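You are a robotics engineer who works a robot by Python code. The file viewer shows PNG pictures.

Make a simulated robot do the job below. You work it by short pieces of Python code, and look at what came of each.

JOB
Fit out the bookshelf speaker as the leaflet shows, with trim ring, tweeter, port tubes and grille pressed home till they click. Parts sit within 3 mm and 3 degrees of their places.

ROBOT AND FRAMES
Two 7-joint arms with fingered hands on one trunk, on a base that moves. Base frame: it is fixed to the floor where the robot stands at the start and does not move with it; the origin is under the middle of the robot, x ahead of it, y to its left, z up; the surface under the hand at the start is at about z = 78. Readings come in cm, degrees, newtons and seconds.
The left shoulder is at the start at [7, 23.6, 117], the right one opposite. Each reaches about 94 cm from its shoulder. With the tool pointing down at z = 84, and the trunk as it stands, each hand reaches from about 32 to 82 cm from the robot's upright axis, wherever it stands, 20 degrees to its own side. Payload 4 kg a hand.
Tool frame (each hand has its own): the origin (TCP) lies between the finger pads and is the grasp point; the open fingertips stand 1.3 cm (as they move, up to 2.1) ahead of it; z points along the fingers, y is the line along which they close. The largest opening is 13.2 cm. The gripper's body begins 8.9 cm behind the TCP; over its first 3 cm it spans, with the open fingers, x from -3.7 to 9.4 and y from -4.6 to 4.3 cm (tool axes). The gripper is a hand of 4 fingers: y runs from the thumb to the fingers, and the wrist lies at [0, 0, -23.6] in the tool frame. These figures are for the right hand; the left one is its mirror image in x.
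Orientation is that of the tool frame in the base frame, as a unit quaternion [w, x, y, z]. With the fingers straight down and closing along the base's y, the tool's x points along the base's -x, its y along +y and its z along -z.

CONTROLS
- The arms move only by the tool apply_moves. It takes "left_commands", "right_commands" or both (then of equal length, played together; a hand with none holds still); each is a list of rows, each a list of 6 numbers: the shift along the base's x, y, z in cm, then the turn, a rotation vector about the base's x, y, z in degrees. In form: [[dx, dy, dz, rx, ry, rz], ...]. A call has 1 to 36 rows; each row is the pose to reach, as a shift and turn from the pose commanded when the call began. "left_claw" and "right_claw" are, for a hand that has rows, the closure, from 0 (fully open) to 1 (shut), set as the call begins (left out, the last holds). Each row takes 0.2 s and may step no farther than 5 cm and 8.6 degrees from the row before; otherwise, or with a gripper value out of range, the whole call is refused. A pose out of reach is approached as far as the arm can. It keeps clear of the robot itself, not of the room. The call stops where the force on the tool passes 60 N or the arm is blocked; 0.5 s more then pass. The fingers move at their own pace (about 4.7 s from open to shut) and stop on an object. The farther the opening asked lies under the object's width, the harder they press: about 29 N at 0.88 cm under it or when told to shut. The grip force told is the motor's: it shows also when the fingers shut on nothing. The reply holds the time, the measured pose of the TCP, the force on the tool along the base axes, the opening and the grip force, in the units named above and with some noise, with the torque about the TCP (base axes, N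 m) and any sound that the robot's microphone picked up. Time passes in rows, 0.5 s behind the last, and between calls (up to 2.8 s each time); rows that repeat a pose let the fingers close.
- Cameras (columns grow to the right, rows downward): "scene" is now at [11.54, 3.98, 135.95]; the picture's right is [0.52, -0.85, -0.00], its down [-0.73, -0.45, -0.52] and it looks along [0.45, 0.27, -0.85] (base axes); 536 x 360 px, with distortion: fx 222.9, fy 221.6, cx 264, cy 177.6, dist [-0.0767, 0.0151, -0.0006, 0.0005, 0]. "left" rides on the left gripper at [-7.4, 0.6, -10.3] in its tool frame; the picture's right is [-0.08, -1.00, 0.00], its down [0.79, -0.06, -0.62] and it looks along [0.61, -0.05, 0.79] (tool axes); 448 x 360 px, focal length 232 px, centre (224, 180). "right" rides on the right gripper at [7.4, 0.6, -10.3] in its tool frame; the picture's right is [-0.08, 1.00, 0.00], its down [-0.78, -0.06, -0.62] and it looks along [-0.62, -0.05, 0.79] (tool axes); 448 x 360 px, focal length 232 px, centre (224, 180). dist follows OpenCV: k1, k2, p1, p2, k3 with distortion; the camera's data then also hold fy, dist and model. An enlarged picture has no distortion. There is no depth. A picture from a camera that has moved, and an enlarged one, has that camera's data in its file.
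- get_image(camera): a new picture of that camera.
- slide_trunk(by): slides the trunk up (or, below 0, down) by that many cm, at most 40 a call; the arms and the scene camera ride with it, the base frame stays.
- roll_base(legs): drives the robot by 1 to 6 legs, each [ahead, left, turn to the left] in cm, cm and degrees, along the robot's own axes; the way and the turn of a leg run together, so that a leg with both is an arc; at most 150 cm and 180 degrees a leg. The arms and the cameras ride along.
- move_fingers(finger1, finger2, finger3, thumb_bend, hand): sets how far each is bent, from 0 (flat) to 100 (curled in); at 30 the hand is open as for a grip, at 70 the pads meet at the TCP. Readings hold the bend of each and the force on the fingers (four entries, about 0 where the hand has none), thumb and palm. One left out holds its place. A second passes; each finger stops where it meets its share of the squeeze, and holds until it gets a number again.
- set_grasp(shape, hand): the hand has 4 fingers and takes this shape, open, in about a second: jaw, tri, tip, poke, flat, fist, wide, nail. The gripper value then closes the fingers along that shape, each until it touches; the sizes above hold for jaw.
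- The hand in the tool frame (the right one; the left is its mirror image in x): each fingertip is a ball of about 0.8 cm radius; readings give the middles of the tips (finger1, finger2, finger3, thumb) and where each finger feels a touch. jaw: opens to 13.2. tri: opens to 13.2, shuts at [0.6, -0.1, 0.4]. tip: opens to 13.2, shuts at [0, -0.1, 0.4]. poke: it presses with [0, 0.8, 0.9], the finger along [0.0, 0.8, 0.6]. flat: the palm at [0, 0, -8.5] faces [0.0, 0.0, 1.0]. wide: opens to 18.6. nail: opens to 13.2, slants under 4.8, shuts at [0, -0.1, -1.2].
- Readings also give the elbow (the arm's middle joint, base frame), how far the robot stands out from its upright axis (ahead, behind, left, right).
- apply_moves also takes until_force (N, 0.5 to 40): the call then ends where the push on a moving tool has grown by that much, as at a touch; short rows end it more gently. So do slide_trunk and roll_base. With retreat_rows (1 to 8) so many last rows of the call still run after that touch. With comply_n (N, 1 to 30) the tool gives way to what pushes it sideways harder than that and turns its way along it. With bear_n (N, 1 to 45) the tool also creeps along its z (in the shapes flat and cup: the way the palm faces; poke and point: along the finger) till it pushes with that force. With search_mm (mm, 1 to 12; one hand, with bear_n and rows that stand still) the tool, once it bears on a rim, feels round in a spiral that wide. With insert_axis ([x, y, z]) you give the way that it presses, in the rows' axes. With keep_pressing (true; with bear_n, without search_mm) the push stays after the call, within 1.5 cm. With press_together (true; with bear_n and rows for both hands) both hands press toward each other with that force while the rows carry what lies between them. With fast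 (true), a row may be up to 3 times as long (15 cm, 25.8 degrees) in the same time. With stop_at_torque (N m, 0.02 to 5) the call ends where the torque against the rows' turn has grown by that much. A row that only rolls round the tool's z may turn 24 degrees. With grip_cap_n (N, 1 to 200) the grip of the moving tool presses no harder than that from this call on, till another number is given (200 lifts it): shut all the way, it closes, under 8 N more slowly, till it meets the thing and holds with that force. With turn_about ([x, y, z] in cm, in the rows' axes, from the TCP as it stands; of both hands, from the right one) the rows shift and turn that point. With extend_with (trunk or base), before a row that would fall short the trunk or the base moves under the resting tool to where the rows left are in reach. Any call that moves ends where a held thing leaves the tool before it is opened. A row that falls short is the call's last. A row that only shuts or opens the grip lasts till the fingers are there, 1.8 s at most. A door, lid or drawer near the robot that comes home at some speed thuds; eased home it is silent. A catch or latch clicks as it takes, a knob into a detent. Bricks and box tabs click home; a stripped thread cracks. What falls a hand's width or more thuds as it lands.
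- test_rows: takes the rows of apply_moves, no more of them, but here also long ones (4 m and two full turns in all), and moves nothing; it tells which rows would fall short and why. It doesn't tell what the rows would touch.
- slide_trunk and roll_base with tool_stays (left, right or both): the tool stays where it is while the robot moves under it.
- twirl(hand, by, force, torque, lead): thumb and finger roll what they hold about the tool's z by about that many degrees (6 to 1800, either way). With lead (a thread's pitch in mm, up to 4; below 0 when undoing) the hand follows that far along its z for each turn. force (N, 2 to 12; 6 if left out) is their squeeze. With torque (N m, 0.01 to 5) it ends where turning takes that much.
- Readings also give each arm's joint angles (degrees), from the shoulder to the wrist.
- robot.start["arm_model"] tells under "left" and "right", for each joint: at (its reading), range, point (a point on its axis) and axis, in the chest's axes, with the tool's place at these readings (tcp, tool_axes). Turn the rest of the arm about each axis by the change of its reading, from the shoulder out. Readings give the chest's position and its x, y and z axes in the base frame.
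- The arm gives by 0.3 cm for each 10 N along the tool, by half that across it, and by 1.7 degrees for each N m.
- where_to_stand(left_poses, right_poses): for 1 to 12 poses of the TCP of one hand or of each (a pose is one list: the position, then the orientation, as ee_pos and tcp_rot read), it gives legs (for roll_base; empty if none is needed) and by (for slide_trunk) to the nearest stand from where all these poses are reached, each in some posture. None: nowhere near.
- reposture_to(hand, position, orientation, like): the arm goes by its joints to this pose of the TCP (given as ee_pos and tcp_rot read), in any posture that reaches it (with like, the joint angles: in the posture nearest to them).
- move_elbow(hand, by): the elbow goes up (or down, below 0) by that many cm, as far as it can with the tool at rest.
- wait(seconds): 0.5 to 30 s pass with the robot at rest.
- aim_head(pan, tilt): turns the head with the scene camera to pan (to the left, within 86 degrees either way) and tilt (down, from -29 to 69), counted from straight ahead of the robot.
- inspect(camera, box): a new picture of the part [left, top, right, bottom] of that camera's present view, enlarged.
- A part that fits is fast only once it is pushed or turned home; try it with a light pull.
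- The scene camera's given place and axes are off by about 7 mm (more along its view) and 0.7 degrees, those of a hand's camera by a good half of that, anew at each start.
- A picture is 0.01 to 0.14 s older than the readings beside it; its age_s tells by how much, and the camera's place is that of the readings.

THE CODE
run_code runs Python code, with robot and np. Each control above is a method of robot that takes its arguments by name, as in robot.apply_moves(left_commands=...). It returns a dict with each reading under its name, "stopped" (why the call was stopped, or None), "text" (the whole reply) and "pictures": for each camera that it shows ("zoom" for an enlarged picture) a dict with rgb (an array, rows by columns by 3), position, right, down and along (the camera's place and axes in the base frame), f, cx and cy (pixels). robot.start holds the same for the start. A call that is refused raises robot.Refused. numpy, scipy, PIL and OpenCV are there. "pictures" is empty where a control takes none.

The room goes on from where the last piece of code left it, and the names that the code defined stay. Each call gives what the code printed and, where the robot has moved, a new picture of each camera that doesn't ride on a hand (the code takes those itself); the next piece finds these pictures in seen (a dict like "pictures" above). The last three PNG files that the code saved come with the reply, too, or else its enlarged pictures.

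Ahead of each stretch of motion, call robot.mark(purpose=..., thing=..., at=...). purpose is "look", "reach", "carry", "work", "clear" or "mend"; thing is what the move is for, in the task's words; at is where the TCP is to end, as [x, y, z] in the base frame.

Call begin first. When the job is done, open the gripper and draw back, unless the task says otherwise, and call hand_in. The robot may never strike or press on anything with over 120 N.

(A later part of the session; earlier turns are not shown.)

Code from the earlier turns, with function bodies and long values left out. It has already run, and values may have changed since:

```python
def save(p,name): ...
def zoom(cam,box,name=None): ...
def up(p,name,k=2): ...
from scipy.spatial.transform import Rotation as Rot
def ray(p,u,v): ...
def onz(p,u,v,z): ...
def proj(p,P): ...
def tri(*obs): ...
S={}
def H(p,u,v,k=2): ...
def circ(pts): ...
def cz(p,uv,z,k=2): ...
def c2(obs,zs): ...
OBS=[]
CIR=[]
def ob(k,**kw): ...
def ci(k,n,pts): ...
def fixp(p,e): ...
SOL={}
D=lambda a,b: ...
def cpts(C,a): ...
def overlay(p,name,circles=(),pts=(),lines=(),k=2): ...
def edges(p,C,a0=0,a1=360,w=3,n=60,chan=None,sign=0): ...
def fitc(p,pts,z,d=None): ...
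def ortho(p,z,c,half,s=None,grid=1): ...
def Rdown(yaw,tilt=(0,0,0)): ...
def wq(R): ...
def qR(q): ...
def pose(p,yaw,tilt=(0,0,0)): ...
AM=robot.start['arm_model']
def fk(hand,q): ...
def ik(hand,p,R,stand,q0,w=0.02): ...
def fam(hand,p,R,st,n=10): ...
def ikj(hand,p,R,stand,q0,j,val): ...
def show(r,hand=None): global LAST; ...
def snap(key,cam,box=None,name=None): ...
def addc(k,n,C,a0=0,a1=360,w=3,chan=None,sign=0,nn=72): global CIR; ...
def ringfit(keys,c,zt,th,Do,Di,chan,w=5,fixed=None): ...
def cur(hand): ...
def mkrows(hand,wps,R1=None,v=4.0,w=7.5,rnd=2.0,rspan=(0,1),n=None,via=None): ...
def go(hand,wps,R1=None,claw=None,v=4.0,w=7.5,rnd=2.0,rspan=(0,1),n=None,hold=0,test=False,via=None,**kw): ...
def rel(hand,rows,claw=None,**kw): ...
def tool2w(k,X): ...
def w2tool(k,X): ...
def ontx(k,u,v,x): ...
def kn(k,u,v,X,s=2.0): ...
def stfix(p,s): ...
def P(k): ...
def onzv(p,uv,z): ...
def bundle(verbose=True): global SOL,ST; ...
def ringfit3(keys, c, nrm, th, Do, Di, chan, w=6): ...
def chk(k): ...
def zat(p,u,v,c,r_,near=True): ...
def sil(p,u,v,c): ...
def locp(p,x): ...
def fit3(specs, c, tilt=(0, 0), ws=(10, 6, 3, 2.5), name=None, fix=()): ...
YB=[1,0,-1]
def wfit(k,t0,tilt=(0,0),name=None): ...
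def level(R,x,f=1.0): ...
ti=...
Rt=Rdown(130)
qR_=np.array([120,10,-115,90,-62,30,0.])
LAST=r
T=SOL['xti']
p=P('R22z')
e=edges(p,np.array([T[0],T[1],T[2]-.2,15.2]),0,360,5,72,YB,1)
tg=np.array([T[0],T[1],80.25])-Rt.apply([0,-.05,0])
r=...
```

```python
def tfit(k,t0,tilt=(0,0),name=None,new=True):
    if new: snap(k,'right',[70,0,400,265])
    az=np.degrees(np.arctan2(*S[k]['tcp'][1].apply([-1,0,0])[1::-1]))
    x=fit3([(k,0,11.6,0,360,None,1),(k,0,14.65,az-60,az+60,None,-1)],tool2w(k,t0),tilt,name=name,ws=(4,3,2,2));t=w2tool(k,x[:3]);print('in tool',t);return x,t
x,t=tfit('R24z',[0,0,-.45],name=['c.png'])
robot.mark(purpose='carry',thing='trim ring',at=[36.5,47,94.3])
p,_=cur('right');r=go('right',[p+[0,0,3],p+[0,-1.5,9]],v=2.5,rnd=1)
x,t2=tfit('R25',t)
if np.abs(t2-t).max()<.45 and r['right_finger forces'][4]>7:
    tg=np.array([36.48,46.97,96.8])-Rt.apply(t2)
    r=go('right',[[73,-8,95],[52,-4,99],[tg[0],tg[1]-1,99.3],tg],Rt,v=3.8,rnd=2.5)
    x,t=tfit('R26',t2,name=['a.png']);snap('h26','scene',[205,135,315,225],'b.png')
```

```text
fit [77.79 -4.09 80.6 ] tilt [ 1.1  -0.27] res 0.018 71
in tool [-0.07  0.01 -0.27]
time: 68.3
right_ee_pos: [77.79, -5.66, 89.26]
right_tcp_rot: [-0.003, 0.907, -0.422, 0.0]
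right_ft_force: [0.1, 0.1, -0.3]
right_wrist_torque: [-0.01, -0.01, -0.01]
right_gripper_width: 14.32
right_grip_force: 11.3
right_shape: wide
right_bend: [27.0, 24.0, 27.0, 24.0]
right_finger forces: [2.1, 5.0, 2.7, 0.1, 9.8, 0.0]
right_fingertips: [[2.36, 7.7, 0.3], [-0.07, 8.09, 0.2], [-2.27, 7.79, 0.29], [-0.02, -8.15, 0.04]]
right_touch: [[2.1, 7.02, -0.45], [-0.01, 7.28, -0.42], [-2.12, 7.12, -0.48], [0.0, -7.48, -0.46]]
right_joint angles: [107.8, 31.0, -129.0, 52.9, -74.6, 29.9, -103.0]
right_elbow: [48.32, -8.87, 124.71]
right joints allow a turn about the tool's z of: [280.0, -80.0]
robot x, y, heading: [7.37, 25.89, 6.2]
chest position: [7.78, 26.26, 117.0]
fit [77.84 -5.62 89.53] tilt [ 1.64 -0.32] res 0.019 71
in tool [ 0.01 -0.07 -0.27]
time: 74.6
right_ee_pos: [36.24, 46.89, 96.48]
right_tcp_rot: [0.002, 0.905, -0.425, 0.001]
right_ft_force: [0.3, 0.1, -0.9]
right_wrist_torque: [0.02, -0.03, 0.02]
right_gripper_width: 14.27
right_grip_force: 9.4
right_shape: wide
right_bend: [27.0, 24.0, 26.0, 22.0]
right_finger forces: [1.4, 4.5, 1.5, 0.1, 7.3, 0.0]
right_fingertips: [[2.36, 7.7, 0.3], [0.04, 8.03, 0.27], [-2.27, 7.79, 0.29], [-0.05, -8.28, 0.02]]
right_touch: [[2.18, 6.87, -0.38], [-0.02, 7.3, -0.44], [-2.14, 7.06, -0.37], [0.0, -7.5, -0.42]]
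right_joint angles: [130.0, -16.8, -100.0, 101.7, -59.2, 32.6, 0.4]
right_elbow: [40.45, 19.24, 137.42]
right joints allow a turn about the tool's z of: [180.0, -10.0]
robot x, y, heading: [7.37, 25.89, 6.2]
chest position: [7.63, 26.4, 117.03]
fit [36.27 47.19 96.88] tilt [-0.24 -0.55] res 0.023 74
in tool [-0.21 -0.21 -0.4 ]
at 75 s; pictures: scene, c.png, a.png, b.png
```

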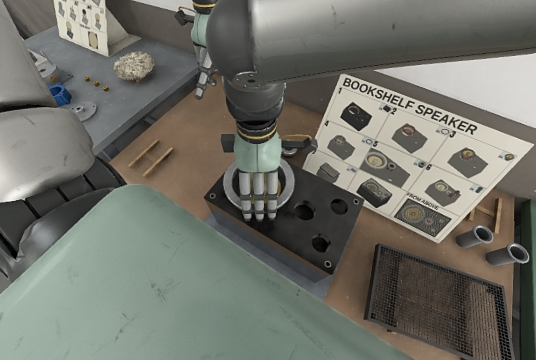

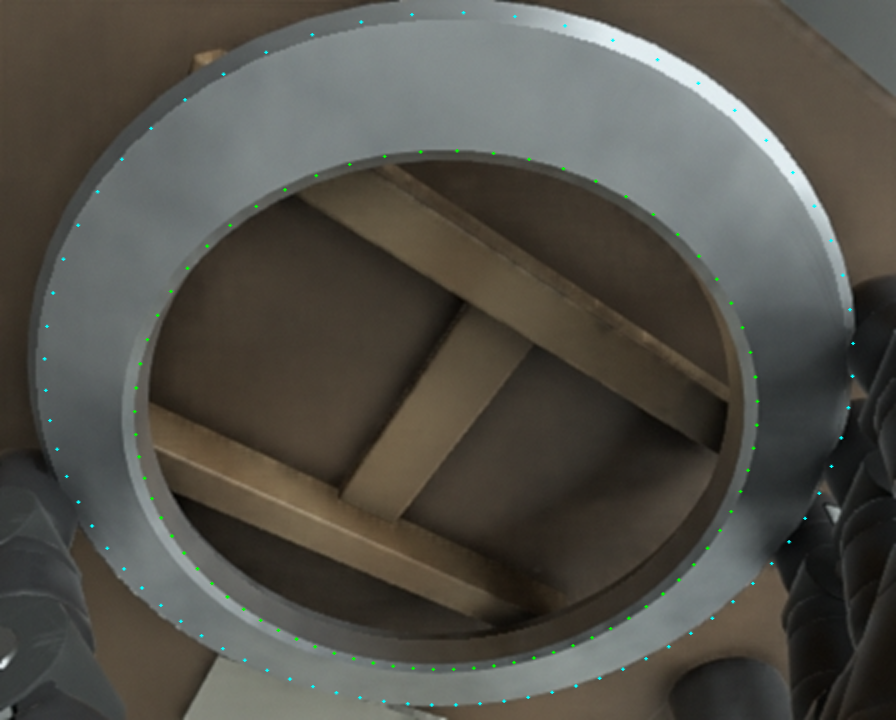

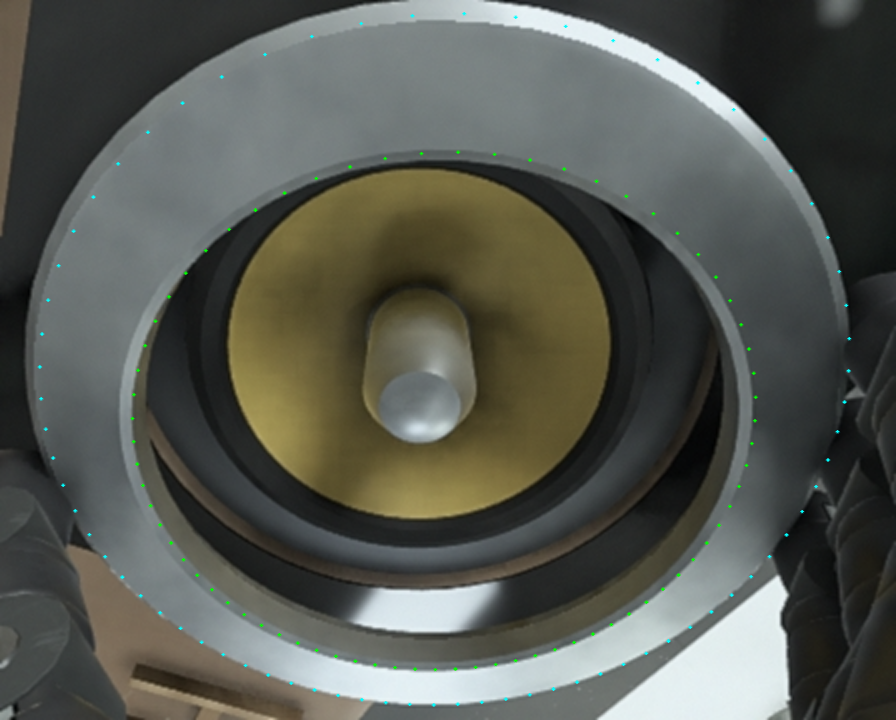

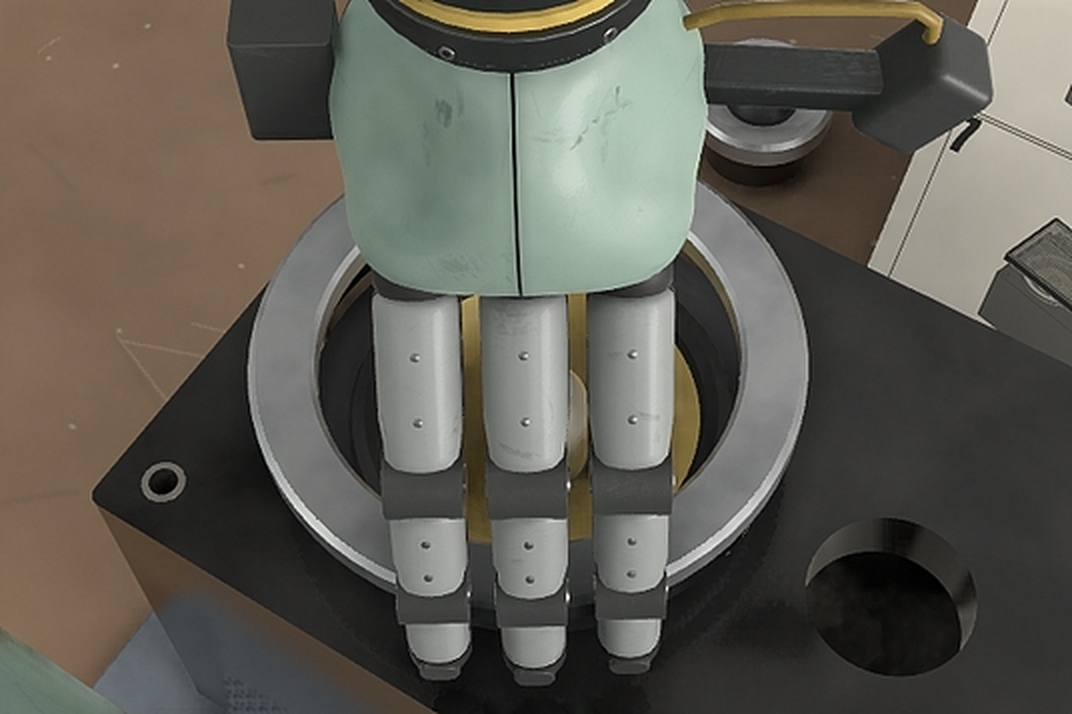

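```python
pR=P('R26');ph=P('h26')
it_=[(119,410),(150,295),(240,205),(340,162),(440,150),(540,165),(640,210),(715,285),(751,400),(720,520),(620,618),(520,658),(420,669),(300,645),(200,583),(140,500)]
for z in [96.8,96.9,97.0,97.1]:
    c_=cz(pR,it_,z)
    eo=edges(pR,np.array([c_[0],c_[1],z-.2,14.9]),170,400,6,60,None,-1);co=fitc(pR,eo,z-.2)
    eh=np.r_[edges(ph,np.array([36.3,47.1,z-.2,15]),85,150,6,20,None,-1),edges(ph,np.array([36.3,47.1,z-.2,15]),-55,5,6,20,None,-1)];ch=fitc(ph,eh,z-.2)
    print(z,c_,co[0],len(co[1]),ch[0],len(ch[1]))
e=edges(pR,np.array([36.45,46.9,93.05,8.97]),0,360,10,72,YB,-1)
for z in [92.95,93.05,93.15]: print('yellow R',fitc(pR,e,z)[0])
p_=P('cab21');e=edges(p_,np.array([36.45,46.9,93.05,8.97]),0,360,5,72,YB,-1);print('yellow scene',fitc(p_,e,93.1)[0], 'socket',onz(*H(ph,163,482),93.32),SOL['cNL'])
overlay(pR,'a.png',circles=[SOL['cW']])
```

```text
96.8 [36.36 47.33 11.79  0.03] [36.29 47.41 96.6  15.26] 52 [36.09 46.99 96.6  14.84] 38
96.9 [36.41 47.27 11.67  0.03] [36.34 47.35 96.7  15.11] 51 [36.04 46.96 96.7  14.8 ] 38
97.0 [36.46 47.21 11.55  0.03] [36.39 47.29 96.8  14.96] 51 [36.11 47.04 96.8  14.76] 27
97.1 [36.5  47.14 11.43  0.03] [36.43 47.23 96.9  14.8 ] 38 [36.06 46.99 96.9  14.72] 28
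yellow R [36.82 47.21 92.95  9.06]
yellow R [36.85 47.17 93.05  8.99]
yellow R [36.88 47.12 93.15  8.93]
yellow scene [36.44 46.98 93.1   8.97] socket [28.14 53.56 93.32] [28.13 53.57 93.32]
at 75 s; pictures: a.png
```

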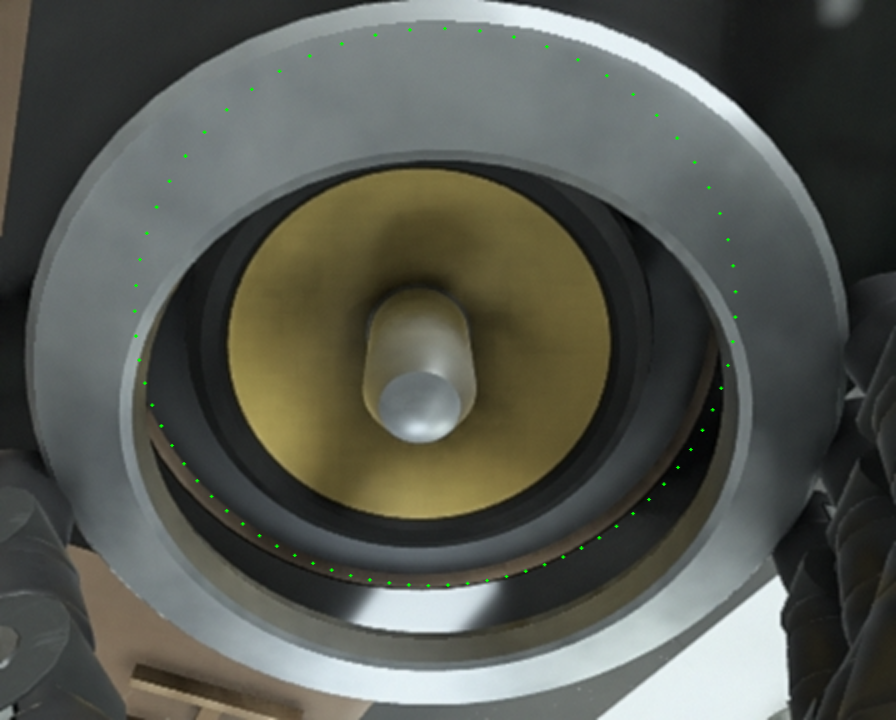

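```python
r=rel('right',[[.15,0,-.3],[.35,0,-.8],[.46,0,-1.3],[.46,0,-1.6]])
def trel(kR,kS):
    pR=snap(kR,'right',[70,0,400,265]);ph=snap(kS,'scene',[205,140,315,230]);z=LAST['right_ee_pos'][2]+.5
    c_=cz(pR,it_,z);eo=edges(pR,np.array([c_[0],c_[1],z-.2,14.9]),170,400,6,60,None,-1);co=fitc(pR,eo,z-.2)[0]
    ey=fitc(pR,edges(pR,np.array([36.85,47.17,93.08,8.97]),0,360,10,72,YB,-1),93.08)[0]
    eh=np.r_[edges(ph,np.array([36.5,47.0,z-.2,14.85]),85,150,6,20,None,-1),edges(ph,np.array([36.5,47.0,z-.2,14.85]),-55,5,6,20,None,-1)];ch=fitc(ph,eh,z-.2)[0]
    print('R ring',c_,co,'yellow',ey,'need',ey[:2]+[.05,.07]-co[:2]-[.04,-.04],'| scene ring',ch,'need',SOL['cW'][:2]-ch[:2])
    up(S[kR],'a.png');overlay(ph,'b.png',circles=[[SOL['cW'][0],SOL['cW'][1],z,11.55],[SOL['cW'][0],SOL['cW'][1],z-.2,14.85]],pts=[SOL['cNL']])
trel('R27','h27')
```

```text
time: 75.9
right_ee_pos: [36.79, 46.91, 94.82]
right_tcp_rot: [0.002, 0.905, -0.425, 0.001]
right_ft_force: [-1.1, 0.3, -1.3]
right_wrist_torque: [-0.03, 0.0, -0.01]
right_gripper_width: 14.27
right_grip_force: 8.8
right_shape: wide
right_bend: [27.0, 24.0, 26.0, 22.0]
right_finger forces: [1.4, 4.5, 1.6, 0.1, 7.3, 0.0]
right_fingertips: [[2.36, 7.7, 0.3], [0.04, 8.03, 0.27], [-2.27, 7.79, 0.29], [-0.05, -8.28, 0.02]]
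right_touch: [[2.08, 6.96, -0.39], [-0.03, 7.31, -0.35], [-2.14, 6.98, -0.44], [-0.04, -7.53, -0.4]]
right_joint angles: [128.2, -17.4, -101.8, 101.6, -58.4, 30.6, 0.1]
right_elbow: [40.9, 19.46, 136.45]
right joints allow a turn about the tool's z of: [180.0, -10.0]
robot x, y, heading: [7.37, 25.89, 6.2]
chest position: [7.63, 26.4, 117.03]
R ring [36.97 47.1  11.69  0.03] [36.9  47.19 95.12 15.13] yellow [36.85 47.04 93.08  9.05] need [-0.05 -0.03] | scene ring [36.66 47.01 95.12 14.76] need [-0.17  0.03]
at 76 s; pictures: scene, a.png, b.png
```

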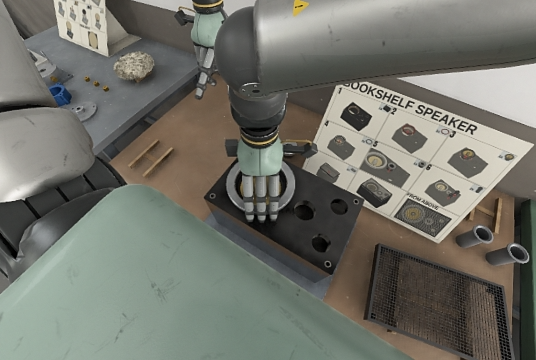

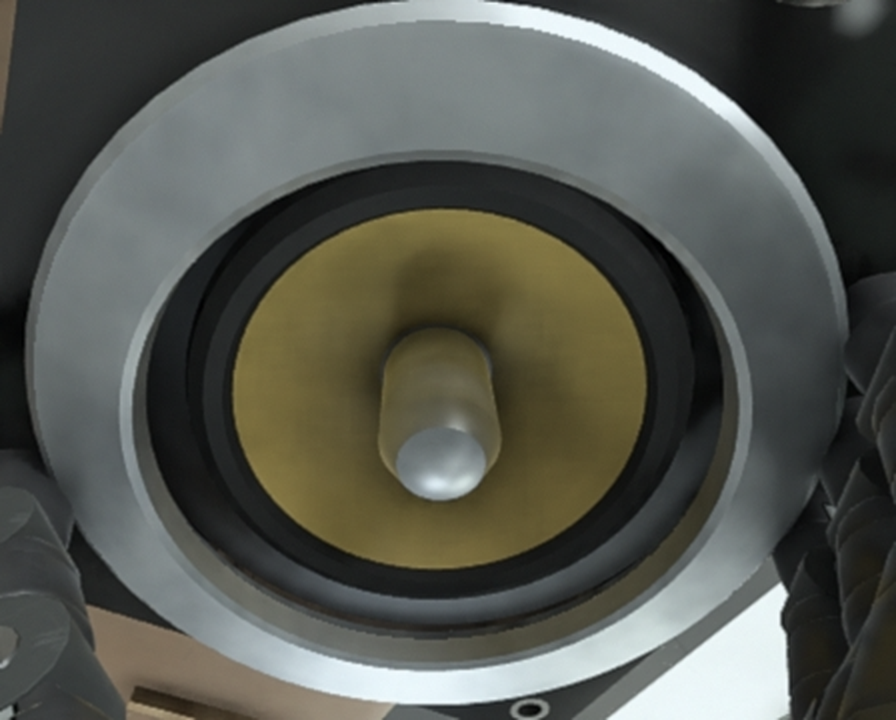

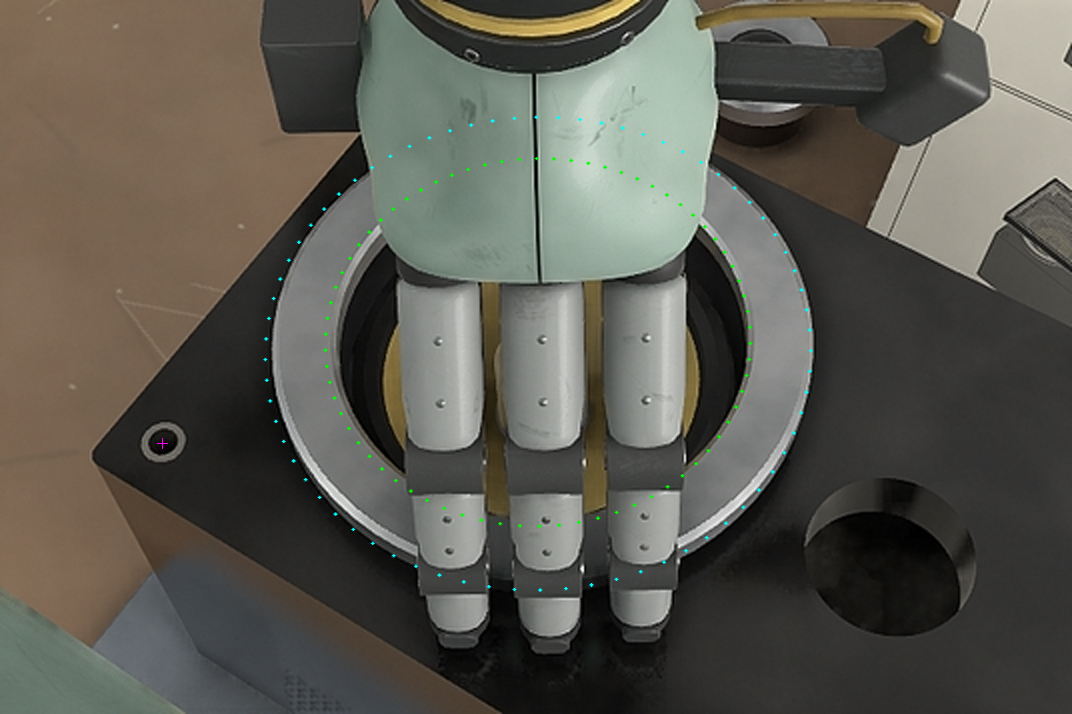

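```python
r=rel('right',[[-.1,.03,-.1],[-.13,.04,-.22],[-.13,.04,-.34],[-.13,.04,-.46],[-.13,.04,-.58]],until_force=3)
trel('R28','h28')
```

```text
time: 77.7
right_ee_pos: [36.57, 47.01, 94.33]
right_tcp_rot: [0.004, 0.906, -0.424, -0.001]
right_ft_force: [0.0, 0.4, 1.3]
right_wrist_torque: [-0.11, 0.12, 0.03]
right_gripper_width: 14.26
right_grip_force: 10.6
right_shape: wide
right_bend: [28.0, 25.0, 27.0, 23.0]
right_finger forces: [2.5, 5.6, 3.4, 0.0, 9.4, 0.0]
right_fingertips: [[2.36, 7.7, 0.3], [0.04, 8.03, 0.27], [-2.27, 7.79, 0.29], [-0.04, -8.34, -0.1]]
right_touch: [[2.18, 7.24, 0.14], [0.07, 7.27, -0.39], [-2.13, 7.34, 0.1], [0.08, -7.46, -0.31]]
right_joint angles: [127.7, -17.8, -102.1, 101.5, -58.2, 30.3, 0.2]
right_elbow: [41.27, 19.55, 136.12]
right joints allow a turn about the tool's z of: [180.0, -10.0]
robot x, y, heading: [7.37, 25.89, 6.2]
chest position: [7.63, 26.4, 117.03]
stopped in row 5 (right hand): the force on the tool changed by as much as was asked; the commanded pose now lies on the row's line, as far along as the tool got
R ring [36.77 47.18 11.7   0.04] [36.74 47.25 94.63 15.12] yellow [36.84 47.07 93.08  9.06] need [ 0.11 -0.08] | scene ring [36.47 47.04 94.63 14.76] need [0.02 0.01]
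at 78 s; pictures: scene, a.png, b.png
```

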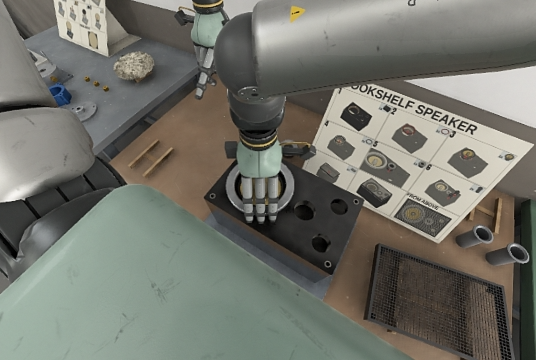

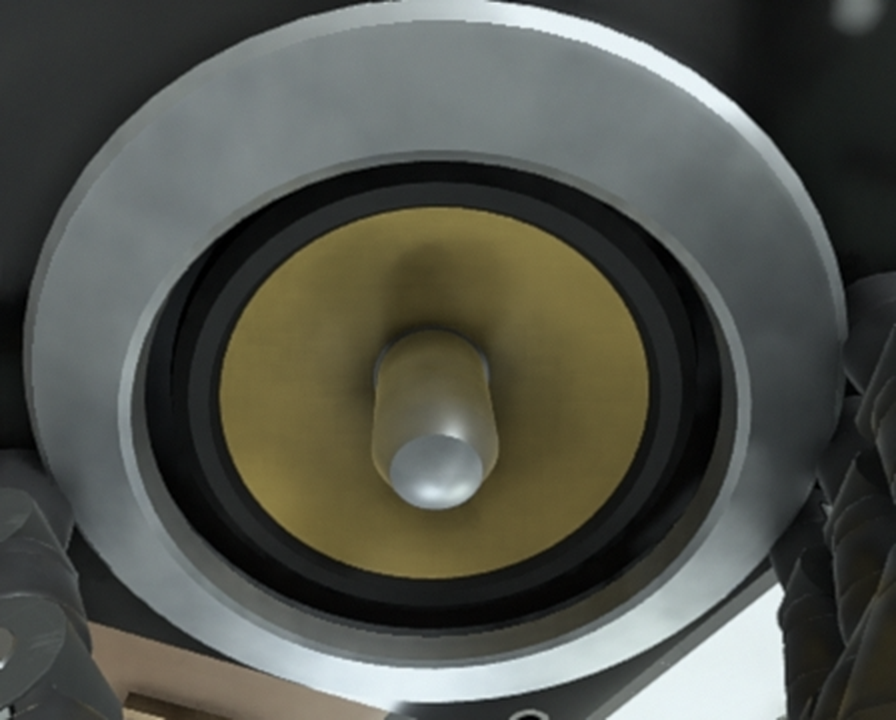

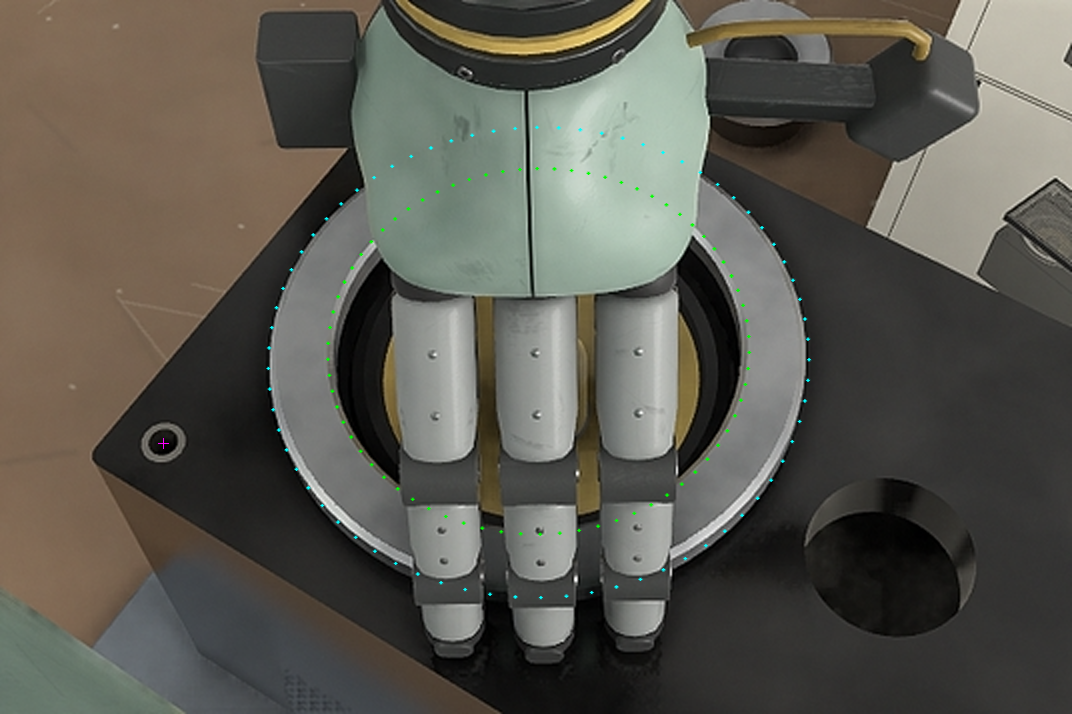

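```python
r=rel('right',[[0,0,0]],claw=1-15.3/18.6)
snap('R29','right',[70,0,400,265],'c.png')
robot.mark(purpose='work',thing='trim ring',at=[36.6,47,95.5])
r=rel('right',[[0,0,.7],[0,0,1.6],[0,0,2.1]])
r=rel('right',[[0,0,0]],claw=1-11.1/18.6)
snap('R30','right',[70,0,400,265],'a.png');ph=snap('h30','scene',[205,140,315,230])
overlay(ph,'b.png',circles=[[SOL['cW'][0],SOL['cW'][1],94.27,11.55],[SOL['cW'][0],SOL['cW'][1],94.07,14.8]],pts=[SOL['cNL']])
```

```text
time: 79.2
right_ee_pos: [36.56, 47.01, 94.28]
right_tcp_rot: [0.003, 0.906, -0.423, 0.001]
right_ft_force: [0.5, 0.1, 0.5]
right_mean force: [0.24, 0.1, 0.59]
right_wrist_torque: [-0.01, 0.02, 0.03]
right_gripper_width: 15.3
right_grip_force: 0.0
right_shape: wide
right_bend: [21.0, 21.0, 21.0, 12.0]
right_finger forces: [0.1, 0.0, 0.0, 0.1, 0.1, 0.1]
right_fingertips: [[2.28, 8.34, -0.09], [-0.03, 8.4, -0.11], [-2.3, 8.4, -0.08], [-0.02, -8.68, -0.31]]
right_joint angles: [127.7, -17.8, -102.1, 101.7, -58.2, 30.0, 0.4]
right_elbow: [40.89, 19.38, 136.38]
right joints allow a turn about the tool's z of: [180.0, -10.0]
robot x, y, heading: [7.37, 25.89, 6.2]
chest position: [7.63, 26.4, 117.03]
time: 80.6
right_ee_pos: [36.7, 47.05, 96.27]
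right_tcp_rot: [0.003, 0.906, -0.423, 0.001]
right_ft_force: [0.3, 0.2, 0.2]
right_wrist_torque: [-0.02, 0.01, -0.04]
right_gripper_width: 15.44
right_grip_force: 0.1
right_shape: wide
right_bend: [20.0, 20.0, 20.0, 11.0]
right_finger forces: [0.0, 0.1, 0.0, 0.0, 0.1, 0.0]
right_fingertips: [[2.3, 8.5, -0.13], [0.01, 8.53, -0.2], [-2.38, 8.57, -0.02], [-0.01, -8.54, -0.32]]
right_joint angles: [129.5, -16.8, -100.3, 101.3, -59.4, 32.3, -0.2]
right_elbow: [40.68, 19.03, 137.31]
right joints allow a turn about the tool's z of: [180.0, -10.0]
robot x, y, heading: [7.37, 25.89, 6.2]
chest position: [7.63, 26.4, 117.03]
time: 82.5
right_ee_pos: [36.7, 47.05, 96.26]
right_tcp_rot: [0.003, 0.906, -0.423, 0.001]
right_ft_force: [-0.2, 0.5, 0.0]
right_mean force: [0.01, -0.01, 0.15]
right_wrist_torque: [0.02, -0.04, 0.01]
right_gripper_width: 11.1
right_grip_force: 0.0
right_shape: wide
right_bend: [37.0, 36.0, 36.0, 37.0]
right_finger forces: [0.1, 0.1, 0.1, 0.0, 0.1, 0.1]
right_fingertips: [[2.28, 6.29, 0.68], [0.08, 6.31, 0.61], [-2.25, 6.33, 0.55], [0.04, -6.45, 0.42]]
right_joint angles: [129.5, -16.8, -100.3, 101.3, -59.4, 32.3, -0.2]
right_elbow: [40.68, 19.03, 137.31]
right joints allow a turn about the tool's z of: [180.0, -10.0]
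robot x, y, heading: [7.37, 25.89, 6.2]
chest position: [7.63, 26.4, 117.03]
at 83 s; pictures: scene, c.png, a.png, b.png
```

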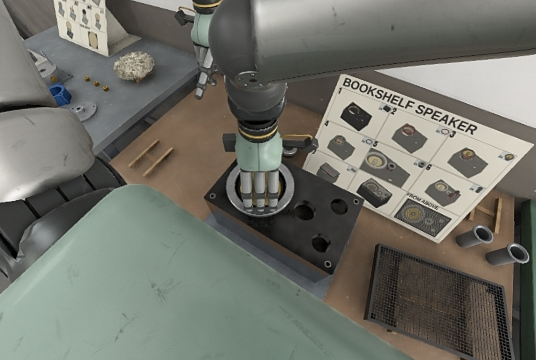

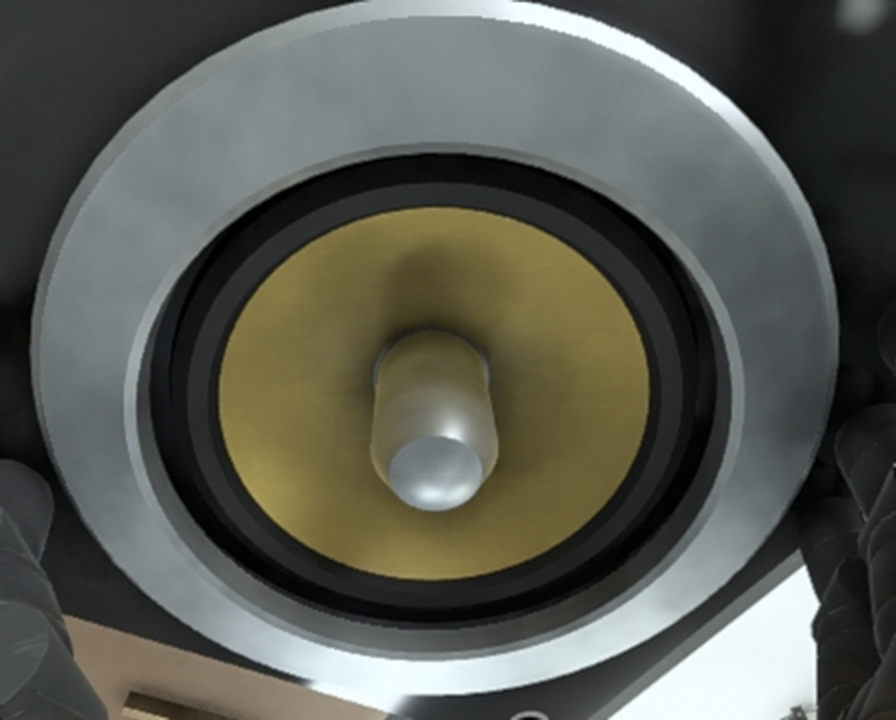

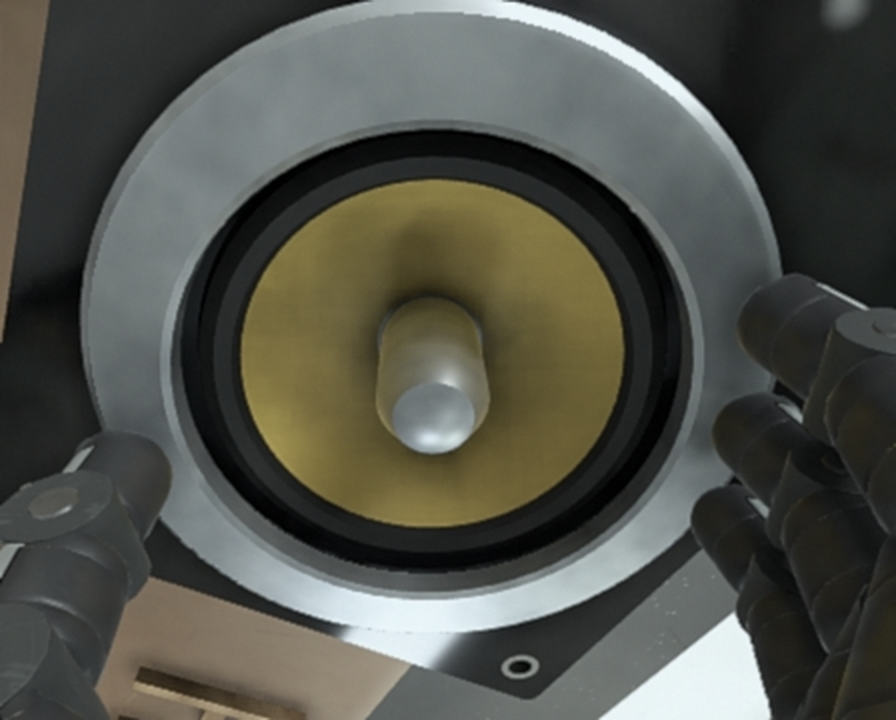

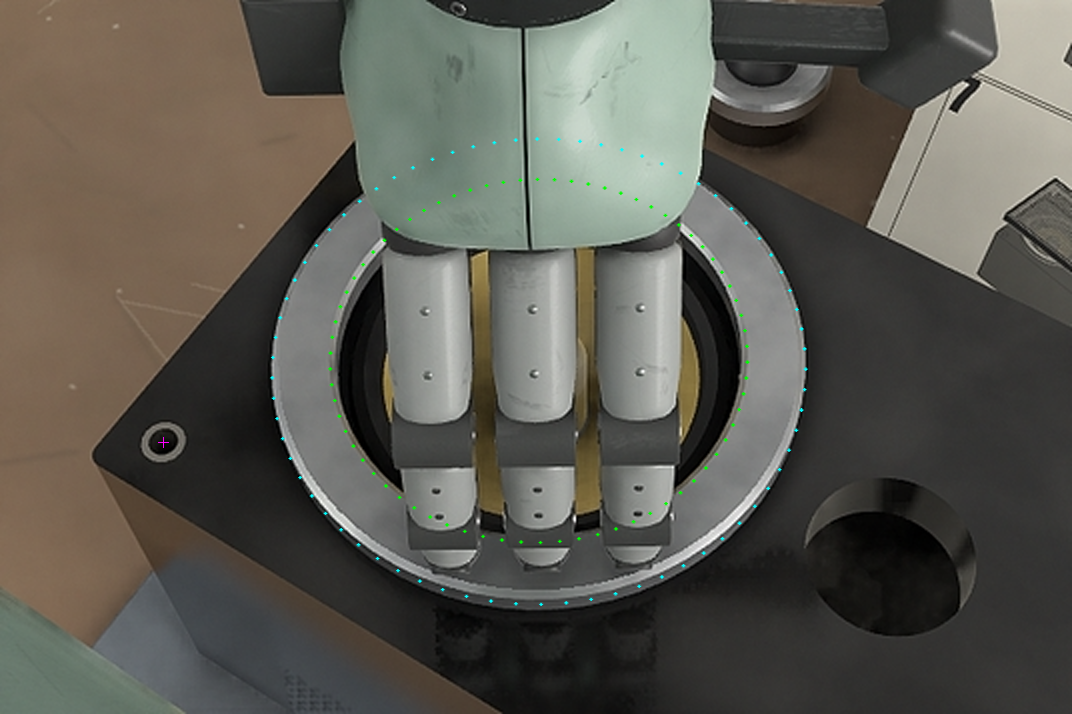

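```python
r=rel('right',[[-.1,-.03,-z] for z in np.arange(.2,2.01,.2)],until_force=30)
snap('R31','right',[70,0,400,265],'a.png');ph=snap('h31','scene',[205,140,315,230])
overlay(ph,'b.png',circles=[[SOL['cW'][0],SOL['cW'][1],94.27,11.55],[SOL['cW'][0],SOL['cW'][1],94.07,14.8]],pts=[SOL['cNL']])
```

```text
time: 85.3
right_ee_pos: [36.65, 47.12, 95.58]
right_tcp_rot: [0.002, 0.906, -0.423, 0.0]
right_ft_force: [-0.5, 0.8, 5.2]
right_wrist_torque: [-0.1, 0.14, 0.01]
right_gripper_width: 11.21
right_grip_force: 0.1
right_shape: wide
right_bend: [37.0, 37.0, 36.0, 36.0]
right_finger forces: [1.3, 1.3, 0.6, 0.0, 1.1, 0.0]
right_fingertips: [[2.31, 6.27, 0.51], [0.0, 6.32, 0.53], [-2.35, 6.37, 0.59], [-0.05, -6.6, 0.31]]
right_touch: [[2.21, 6.76, 1.33], [-0.14, 6.82, 1.29], [-2.48, 6.81, 1.33], [-0.17, -6.88, 1.2]]
right_joint angles: [128.7, -17.2, -100.8, 101.2, -59.3, 31.4, -0.1]
right_elbow: [40.97, 19.23, 137.09]
right joints allow a turn about the tool's z of: [180.0, -10.0]
robot x, y, heading: [7.38, 25.9, 6.2]
chest position: [7.61, 26.39, 116.99]
heard: snap
stopped in row 10 (right hand): the force on the tool changed by as much as was asked; the commanded pose now lies on the row's line, as far along as the tool got
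at 85 s; pictures: scene, a.png, b.png
```

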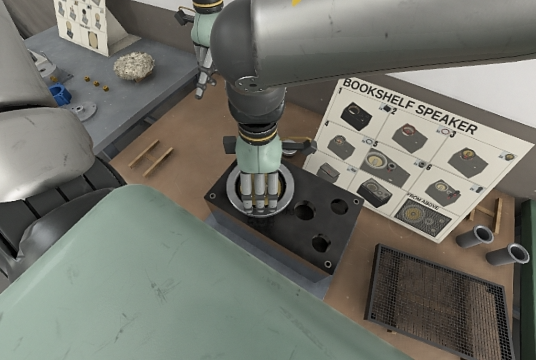

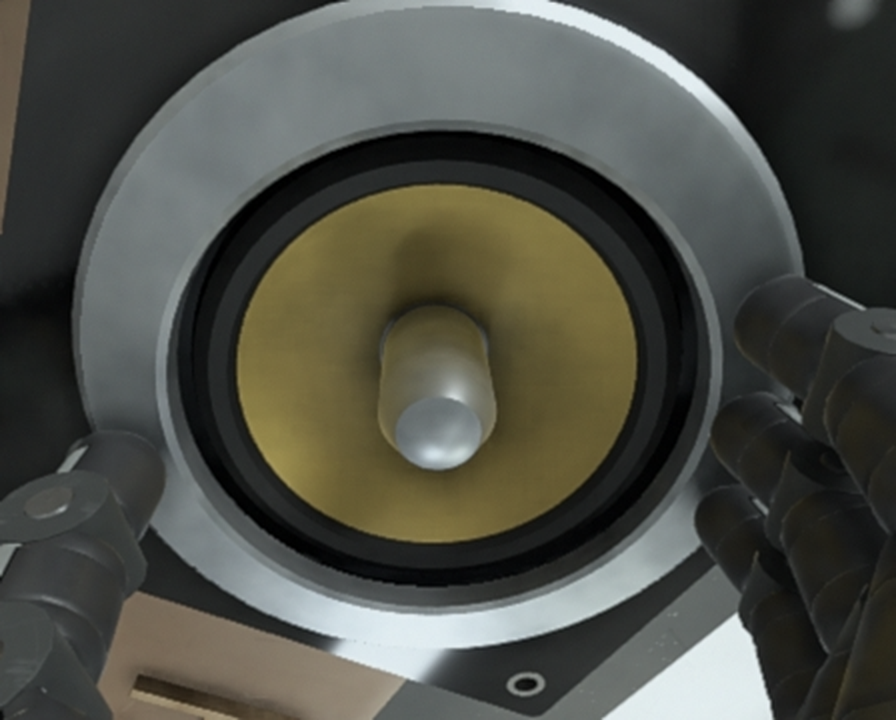

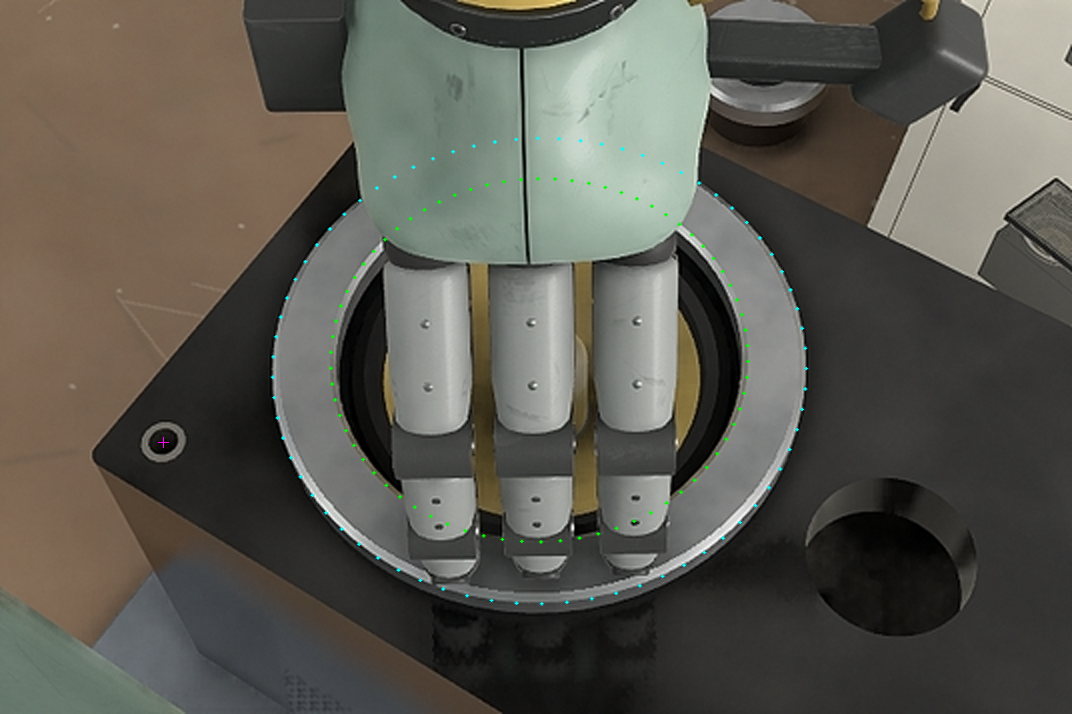

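```python
p_=P('L8s')
ci('L8s','cT',[(348,250),(365,290),(410,318),(475,328),(540,316),(585,285),(597,252)])
ci('L8s','cPN',[(153,412),(175,383),(230,371),(290,385),(329,423),(305,455),(250,465),(190,450)])
ci('L8s','cPF',[(578,437),(610,402),(675,386),(730,398),(752,427),(720,462),(655,478),(600,466)])
ci('cab21','cT',[(574,378),(590,343),(627,330),(667,347),(683,385),(667,420),(630,431),(590,414)])
ci('cab21','cPN',[(664,540),(677,509),(708,498),(745,516),(760,553),(746,585),(714,594),(679,576)])
ci('cab21','cPF',[(755,355),(768,328),(795,321),(830,338),(845,370),(832,398),(803,404),(770,387)])
ci('Lcab','cT',[(515,175),(535,125),(580,105),(615,121),(629,162),(610,212),(565,234),(528,217)])
ci('Lcab','cPN',[(654,288),(672,251),(708,235),(733,245),(743,272),(724,310),(690,325),(663,314)])
ci('h19','cT',[(848,583),(875,526),(940,504),(1015,533),(1047,600),(1020,654),(955,676),(880,647)])
for n in['cT','cPN','cPF']: print(n,[(o[0],circ(onzv(P(o[0]),o[2],93.3))) for o in CIR if o[1]==n])
def testpath(hand,pts,yaws,n=3):
    p0,R0=cur(hand);rows=[]
    for q_,y_ in zip(pts,yaws):
        R_=y_ if isinstance(y_,Rot) else Rdown(y_)
        rows.append([float(a) for a in np.r_[np.array(q_)-p0,np.degrees((R_*R0.inv()).as_rotvec())]])
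    print(hand,robot.test_rows(**{hand+'_commands':rows})['text'].split('\n')[0])
print(cur('left')[0],LAST['left_joint angles'])
testpath('left',[[58.6,54,100],[58.6,53.6,81.3],[58.6,53.6,100],[37.8,36,100],[37.8,36,94.5]],[97]*5)
testpath('right',[[36.6,47,100],[63.7,-1.2,95],[63.7,-1.2,85],[60,0,103],[43.4,30.8,103],[43.4,30.8,95],[64,-9.3,103],[64,-9.3,85],[60,-9.3,103],[33.9,29.6,103],[33.9,29.6,95],[43,1.5,100],[43,1.5,81],[43,1.5,100],[37.3,41.1,100],[37.3,41.1,94]],[130,97,97,97,97,97,97,97,97,97,97,107,107,107,97,97])
qL=np.array(LAST['left_joint angles'])
tasks=[('left',[58.6,53.6,81.3],97),('left',[37.8,36,94.5],97),('right',[34,29.5,94.5],97),('right',[64,-9.3,85],97),('right',[42.9,1.5,81],107),('right',[37.3,41.1,94],97),('right',[35.6,54.5,96],97),('left',[35.6,54.5,96],97)]
for st_ in [(6,20,3),(6,18,3),(7,20,0),(7,17,5),(5,16,6),(7,14,8),(7,22,0)]:
    o=[]
    for h_,p_,y_ in tasks:
        q,e,el=ik(h_,p_,Rdown(y_),st_,qL if h_=='left' else qR_);rg=np.array(AM[h_]['range']);m=np.minimum(q-rg[:,0],rg[:,1]-q)
        o.append('e%.1f m%.0f(j%d)'%(e,m.min(),m.argmin()+1))
    print(st_,o)
```

```text
cT [('L8s', array([37.93, 35.9 ,  4.55,  0.01])), ('cab21', array([37.93, 36.18,  4.57,  0.02])), ('Lcab', array([37.86, 36.11,  4.54,  0.01])), ('h19', array([37.91, 36.18,  4.47,  0.01]))]
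cPN [('L8s', array([34.18, 29.53,  3.63,  0.04])), ('cab21', array([34.2 , 29.84,  3.68,  0.01])), ('Lcab', array([34.14, 29.78,  3.72,  0.01]))]
cPF [('L8s', array([43.15, 30.7 ,  3.65,  0.03])), ('cab21', array([43.16, 30.99,  3.78,  0.03]))]
[ 51.1   71.95 102.94] [-23.8, 134.6, 23.1, 104.5, -70.5, 36.3, -49.8]
left left hand would fall short: row 2, 4, 5 (row 2: joint 1, 2 at its end (1 is at the shoulder); short by 2.4 cm and 0.0 degrees; the last pose is in reach with the trunk moved by -45.0 cm; with extend_with the robot looks for a place from which the rows are in reach)
right right hand would fall short: row 12, 13, 14, 15 (row 12: joint 4 at its end (1 is at the shoulder); short by 23.2 cm and 8.0 degrees; another posture of the arm reaches the last pose; with extend_with the robot looks for a place from which the rows are in reach)
(6, 20, 3) ['e0.0 m4(j1)', 'e0.3 m0(j4)', 'e0.0 m19(j2)', 'e0.0 m14(j5)', 'e0.0 m8(j4)', 'e0.0 m2(j2)', 'e8.0 m0(j2)', 'e0.9 m0(j5)']
(6, 18, 3) ['e0.0 m5(j1)', 'e0.6 m0(j4)', 'e0.0 m16(j2)', 'e0.0 m15(j5)', 'e0.0 m9(j4)', 'e0.2 m0(j2)', 'e9.4 m0(j2)', 'e0.2 m0(j4)']
(7, 20, 0) ['e0.0 m8(j1)', 'e1.9 m0(j1)', 'e0.0 m16(j2)', 'e0.0 m15(j5)', 'e0.0 m9(j4)', 'e0.2 m0(j2)', 'e9.3 m0(j2)', 'e2.3 m0(j4)']
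(7, 17, 5) ['e0.0 m4(j1)', 'e0.8 m0(j4)', 'e0.0 m15(j2)', 'e0.0 m14(j5)', 'e0.0 m6(j4)', 'e0.2 m0(j2)', 'e9.4 m0(j2)', 'e0.1 m0(j4)']
(5, 16, 6) ['e0.0 m2(j1)', 'e0.0 m2(j4)', 'e0.0 m16(j2)', 'e0.0 m15(j5)', 'e0.0 m9(j4)', 'e0.2 m0(j2)', 'e9.4 m0(j2)', 'e0.0 m5(j4)']
(7, 14, 8) ['e0.0 m2(j1)', 'e0.2 m0(j4)', 'e0.0 m13(j2)', 'e0.0 m14(j5)', 'e0.0 m5(j4)', 'e0.9 m0(j2)', 'e10.2 m0(j2)', 'e0.0 m5(j4)']
(7, 22, 0) ['e0.0 m7(j1)', 'e1.4 m0(j4)', 'e0.0 m19(j2)', 'e0.0 m15(j5)', 'e0.0 m8(j4)', 'e0.0 m2(j2)', 'e7.9 m0(j2)', 'e3.0 m0(j4)']
at 85 s; pictures: scene
```

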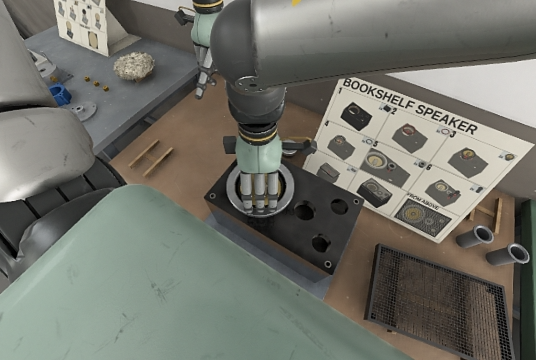

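```python
for st_ in [(7.35,26.3,6.2,0),(2,24,6.2,0)]:
    qn,e,el=ik('left',[57,58,101],Rdown(97),st_,[120,35,-120,90,-65,35,-35]);print(st_,qn.round(0),e,el)
    B=Rot.from_euler('z',6.2,degrees=True).as_matrix()
    for s in np.linspace(0,1,9):
        t_,R_,pts=fk('left',qL+(qn-qL)*s);print('  ',(B@t_+[st_[0],st_[1],117]).round(0),(B@R_[:,2]).round(2),(B@pts[3]+[st_[0],st_[1],117]).round(0))
for st_,q0 in [((7.35,26.3,6.2),qn),((2,24,6.2),qn),((1,28,6.2),qn),((0,30,6.2),qn),((2,10,6.2),qL),((3,13,2),qL),((2,16,0),qL),((3,10,3),qL),((2,20,-3),qL),((2,24,-6),qL)]:
    o=[]
    for h_,p_,y_ in tasks:
        q,e,el=ik(h_,p_,Rdown(y_),st_,q0 if h_=='left' else qR_);rg=np.array(AM[h_]['range']);m=np.minimum(q-rg[:,0],rg[:,1]-q)
        o.append('e%.1f m%.0f(j%d)'%(e,m.min(),m.argmin()+1))
    print(st_,o)
```

```text
(7.35, 26.3, 6.2, 0) [ 136.   37. -132.  102.  -72.   33.  -32.] 0.002796077776642395 [ 31.25  71.41 136.87]
   [ 51.  72. 103.] [-0.  0. -1.] [ 22.  75. 139.]
   [ 46.  79. 103.] [ 0.12 -0.12 -0.99] [ 13.  80. 136.]
   [43. 80. 99.] [ 0.21 -0.3  -0.93] [  8.  83. 129.]
   [44. 76. 94.] [ 0.24 -0.49 -0.84] [  8.  85. 121.]
   [48. 67. 92.] [ 0.18 -0.64 -0.75] [ 13.  85. 116.]
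   [51. 58. 92.] [ 0.06 -0.67 -0.74] [ 21.  84. 115.]
   [53. 53. 93.] [-0.06 -0.57 -0.82] [ 28.  81. 119.]
   [55. 52. 96.] [-0.08 -0.34 -0.94] [ 32.  77. 127.]
   [ 57.  58. 101.] [ 0. -0. -1.] [ 31.  71. 137.]
(2, 24, 6.2, 0) [ 132.   31. -135.   87.  -72.   36.  -41.] 0.00328981314916124 [ 28.94  66.52 136.23]
   [ 45.  69. 103.] [-0.  0. -1.] [ 16.  73. 139.]
   [ 41.  78. 103.] [ 0.12 -0.13 -0.98] [  7.  78. 135.]
   [38. 79. 98.] [ 0.22 -0.32 -0.92] [  3.  81. 128.]
   [40. 75. 92.] [ 0.25 -0.52 -0.82] [  4.  83. 120.]
   [44. 66. 89.] [ 0.18 -0.67 -0.72] [  9.  83. 115.]
   [48. 58. 89.] [ 0.05 -0.71 -0.71] [ 17.  81. 114.]
   [51. 52. 90.] [-0.08 -0.6  -0.8 ] [ 25.  78. 118.]
   [54. 52. 94.] [-0.1  -0.35 -0.93] [ 29.  73. 126.]
   [ 57.  58. 101.] [ 0. -0. -1.] [ 29.  67. 136.]
(7.35, 26.3, 6.2) ['e0.0 m18(j5)', 'e0.0 m4(j4)', 'e0.0 m7(j4)', 'e0.0 m10(j5)', 'e0.0 m3(j4)', 'e0.0 m14(j2)', 'e2.5 m0(j2)', 'e2.4 m0(j4)']
(2, 24, 6.2) ['e0.0 m18(j5)', 'e0.0 m12(j4)', 'e0.0 m17(j4)', 'e0.0 m13(j5)', 'e0.0 m13(j4)', 'e0.0 m12(j2)', 'e3.6 m0(j2)', 'e0.0 m5(j4)']
(1, 28, 6.2) ['e0.0 m18(j5)', 'e0.0 m17(j4)', 'e0.0 m12(j4)', 'e0.0 m12(j5)', 'e0.0 m11(j5)', 'e0.0 m19(j2)', 'e0.8 m0(j2)', 'e0.0 m6(j4)']
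(0, 30, 6.2) ['e0.0 m19(j5)', 'e0.0 m21(j4)', 'e0.0 m11(j4)', 'e0.0 m12(j5)', 'e0.0 m10(j5)', 'e0.0 m22(j2)', 'e0.0 m1(j2)', 'e0.0 m8(j4)']
(2, 10, 6.2) ['e0.0 m0(j1)', 'e0.0 m8(j4)', 'e0.0 m8(j2)', 'e0.0 m16(j5)', 'e0.0 m18(j4)', 'e4.0 m0(j2)', 'e13.4 m0(j2)', 'e0.0 m16(j4)']
(3, 13, 2) ['e0.0 m4(j1)', 'e0.0 m2(j4)', 'e0.0 m8(j2)', 'e0.0 m17(j5)', 'e0.0 m18(j4)', 'e3.8 m0(j2)', 'e13.2 m0(j2)', 'e0.0 m9(j4)']
(2, 16, 0) ['e0.0 m4(j1)', 'e0.0 m3(j4)', 'e0.0 m11(j2)', 'e0.0 m16(j5)', 'e0.0 m20(j5)', 'e2.6 m0(j2)', 'e11.9 m0(j2)', 'e0.0 m6(j4)']
(3, 10, 3) ['e0.0 m4(j1)', 'e0.0 m3(j4)', 'e0.0 m5(j2)', 'e0.0 m17(j5)', 'e0.0 m19(j4)', 'e5.5 m0(j2)', 'e14.9 m0(j2)', 'e0.0 m13(j4)']
(2, 20, -3) ['e0.0 m6(j1)', 'e0.0 m2(j4)', 'e0.0 m15(j2)', 'e0.0 m16(j5)', 'e0.0 m19(j5)', 'e1.1 m0(j2)', 'e10.3 m0(j2)', 'e0.0 m1(j4)']
(2, 24, -6) ['e0.0 m7(j1)', 'e0.0 m2(j4)', 'e0.0 m18(j2)', 'e0.0 m16(j5)', 'e0.0 m18(j5)', 'e0.0 m0(j2)', 'e8.7 m0(j2)', 'e1.4 m0(j4)']
at 85 s; pictures: none, as the robot has not moved
```

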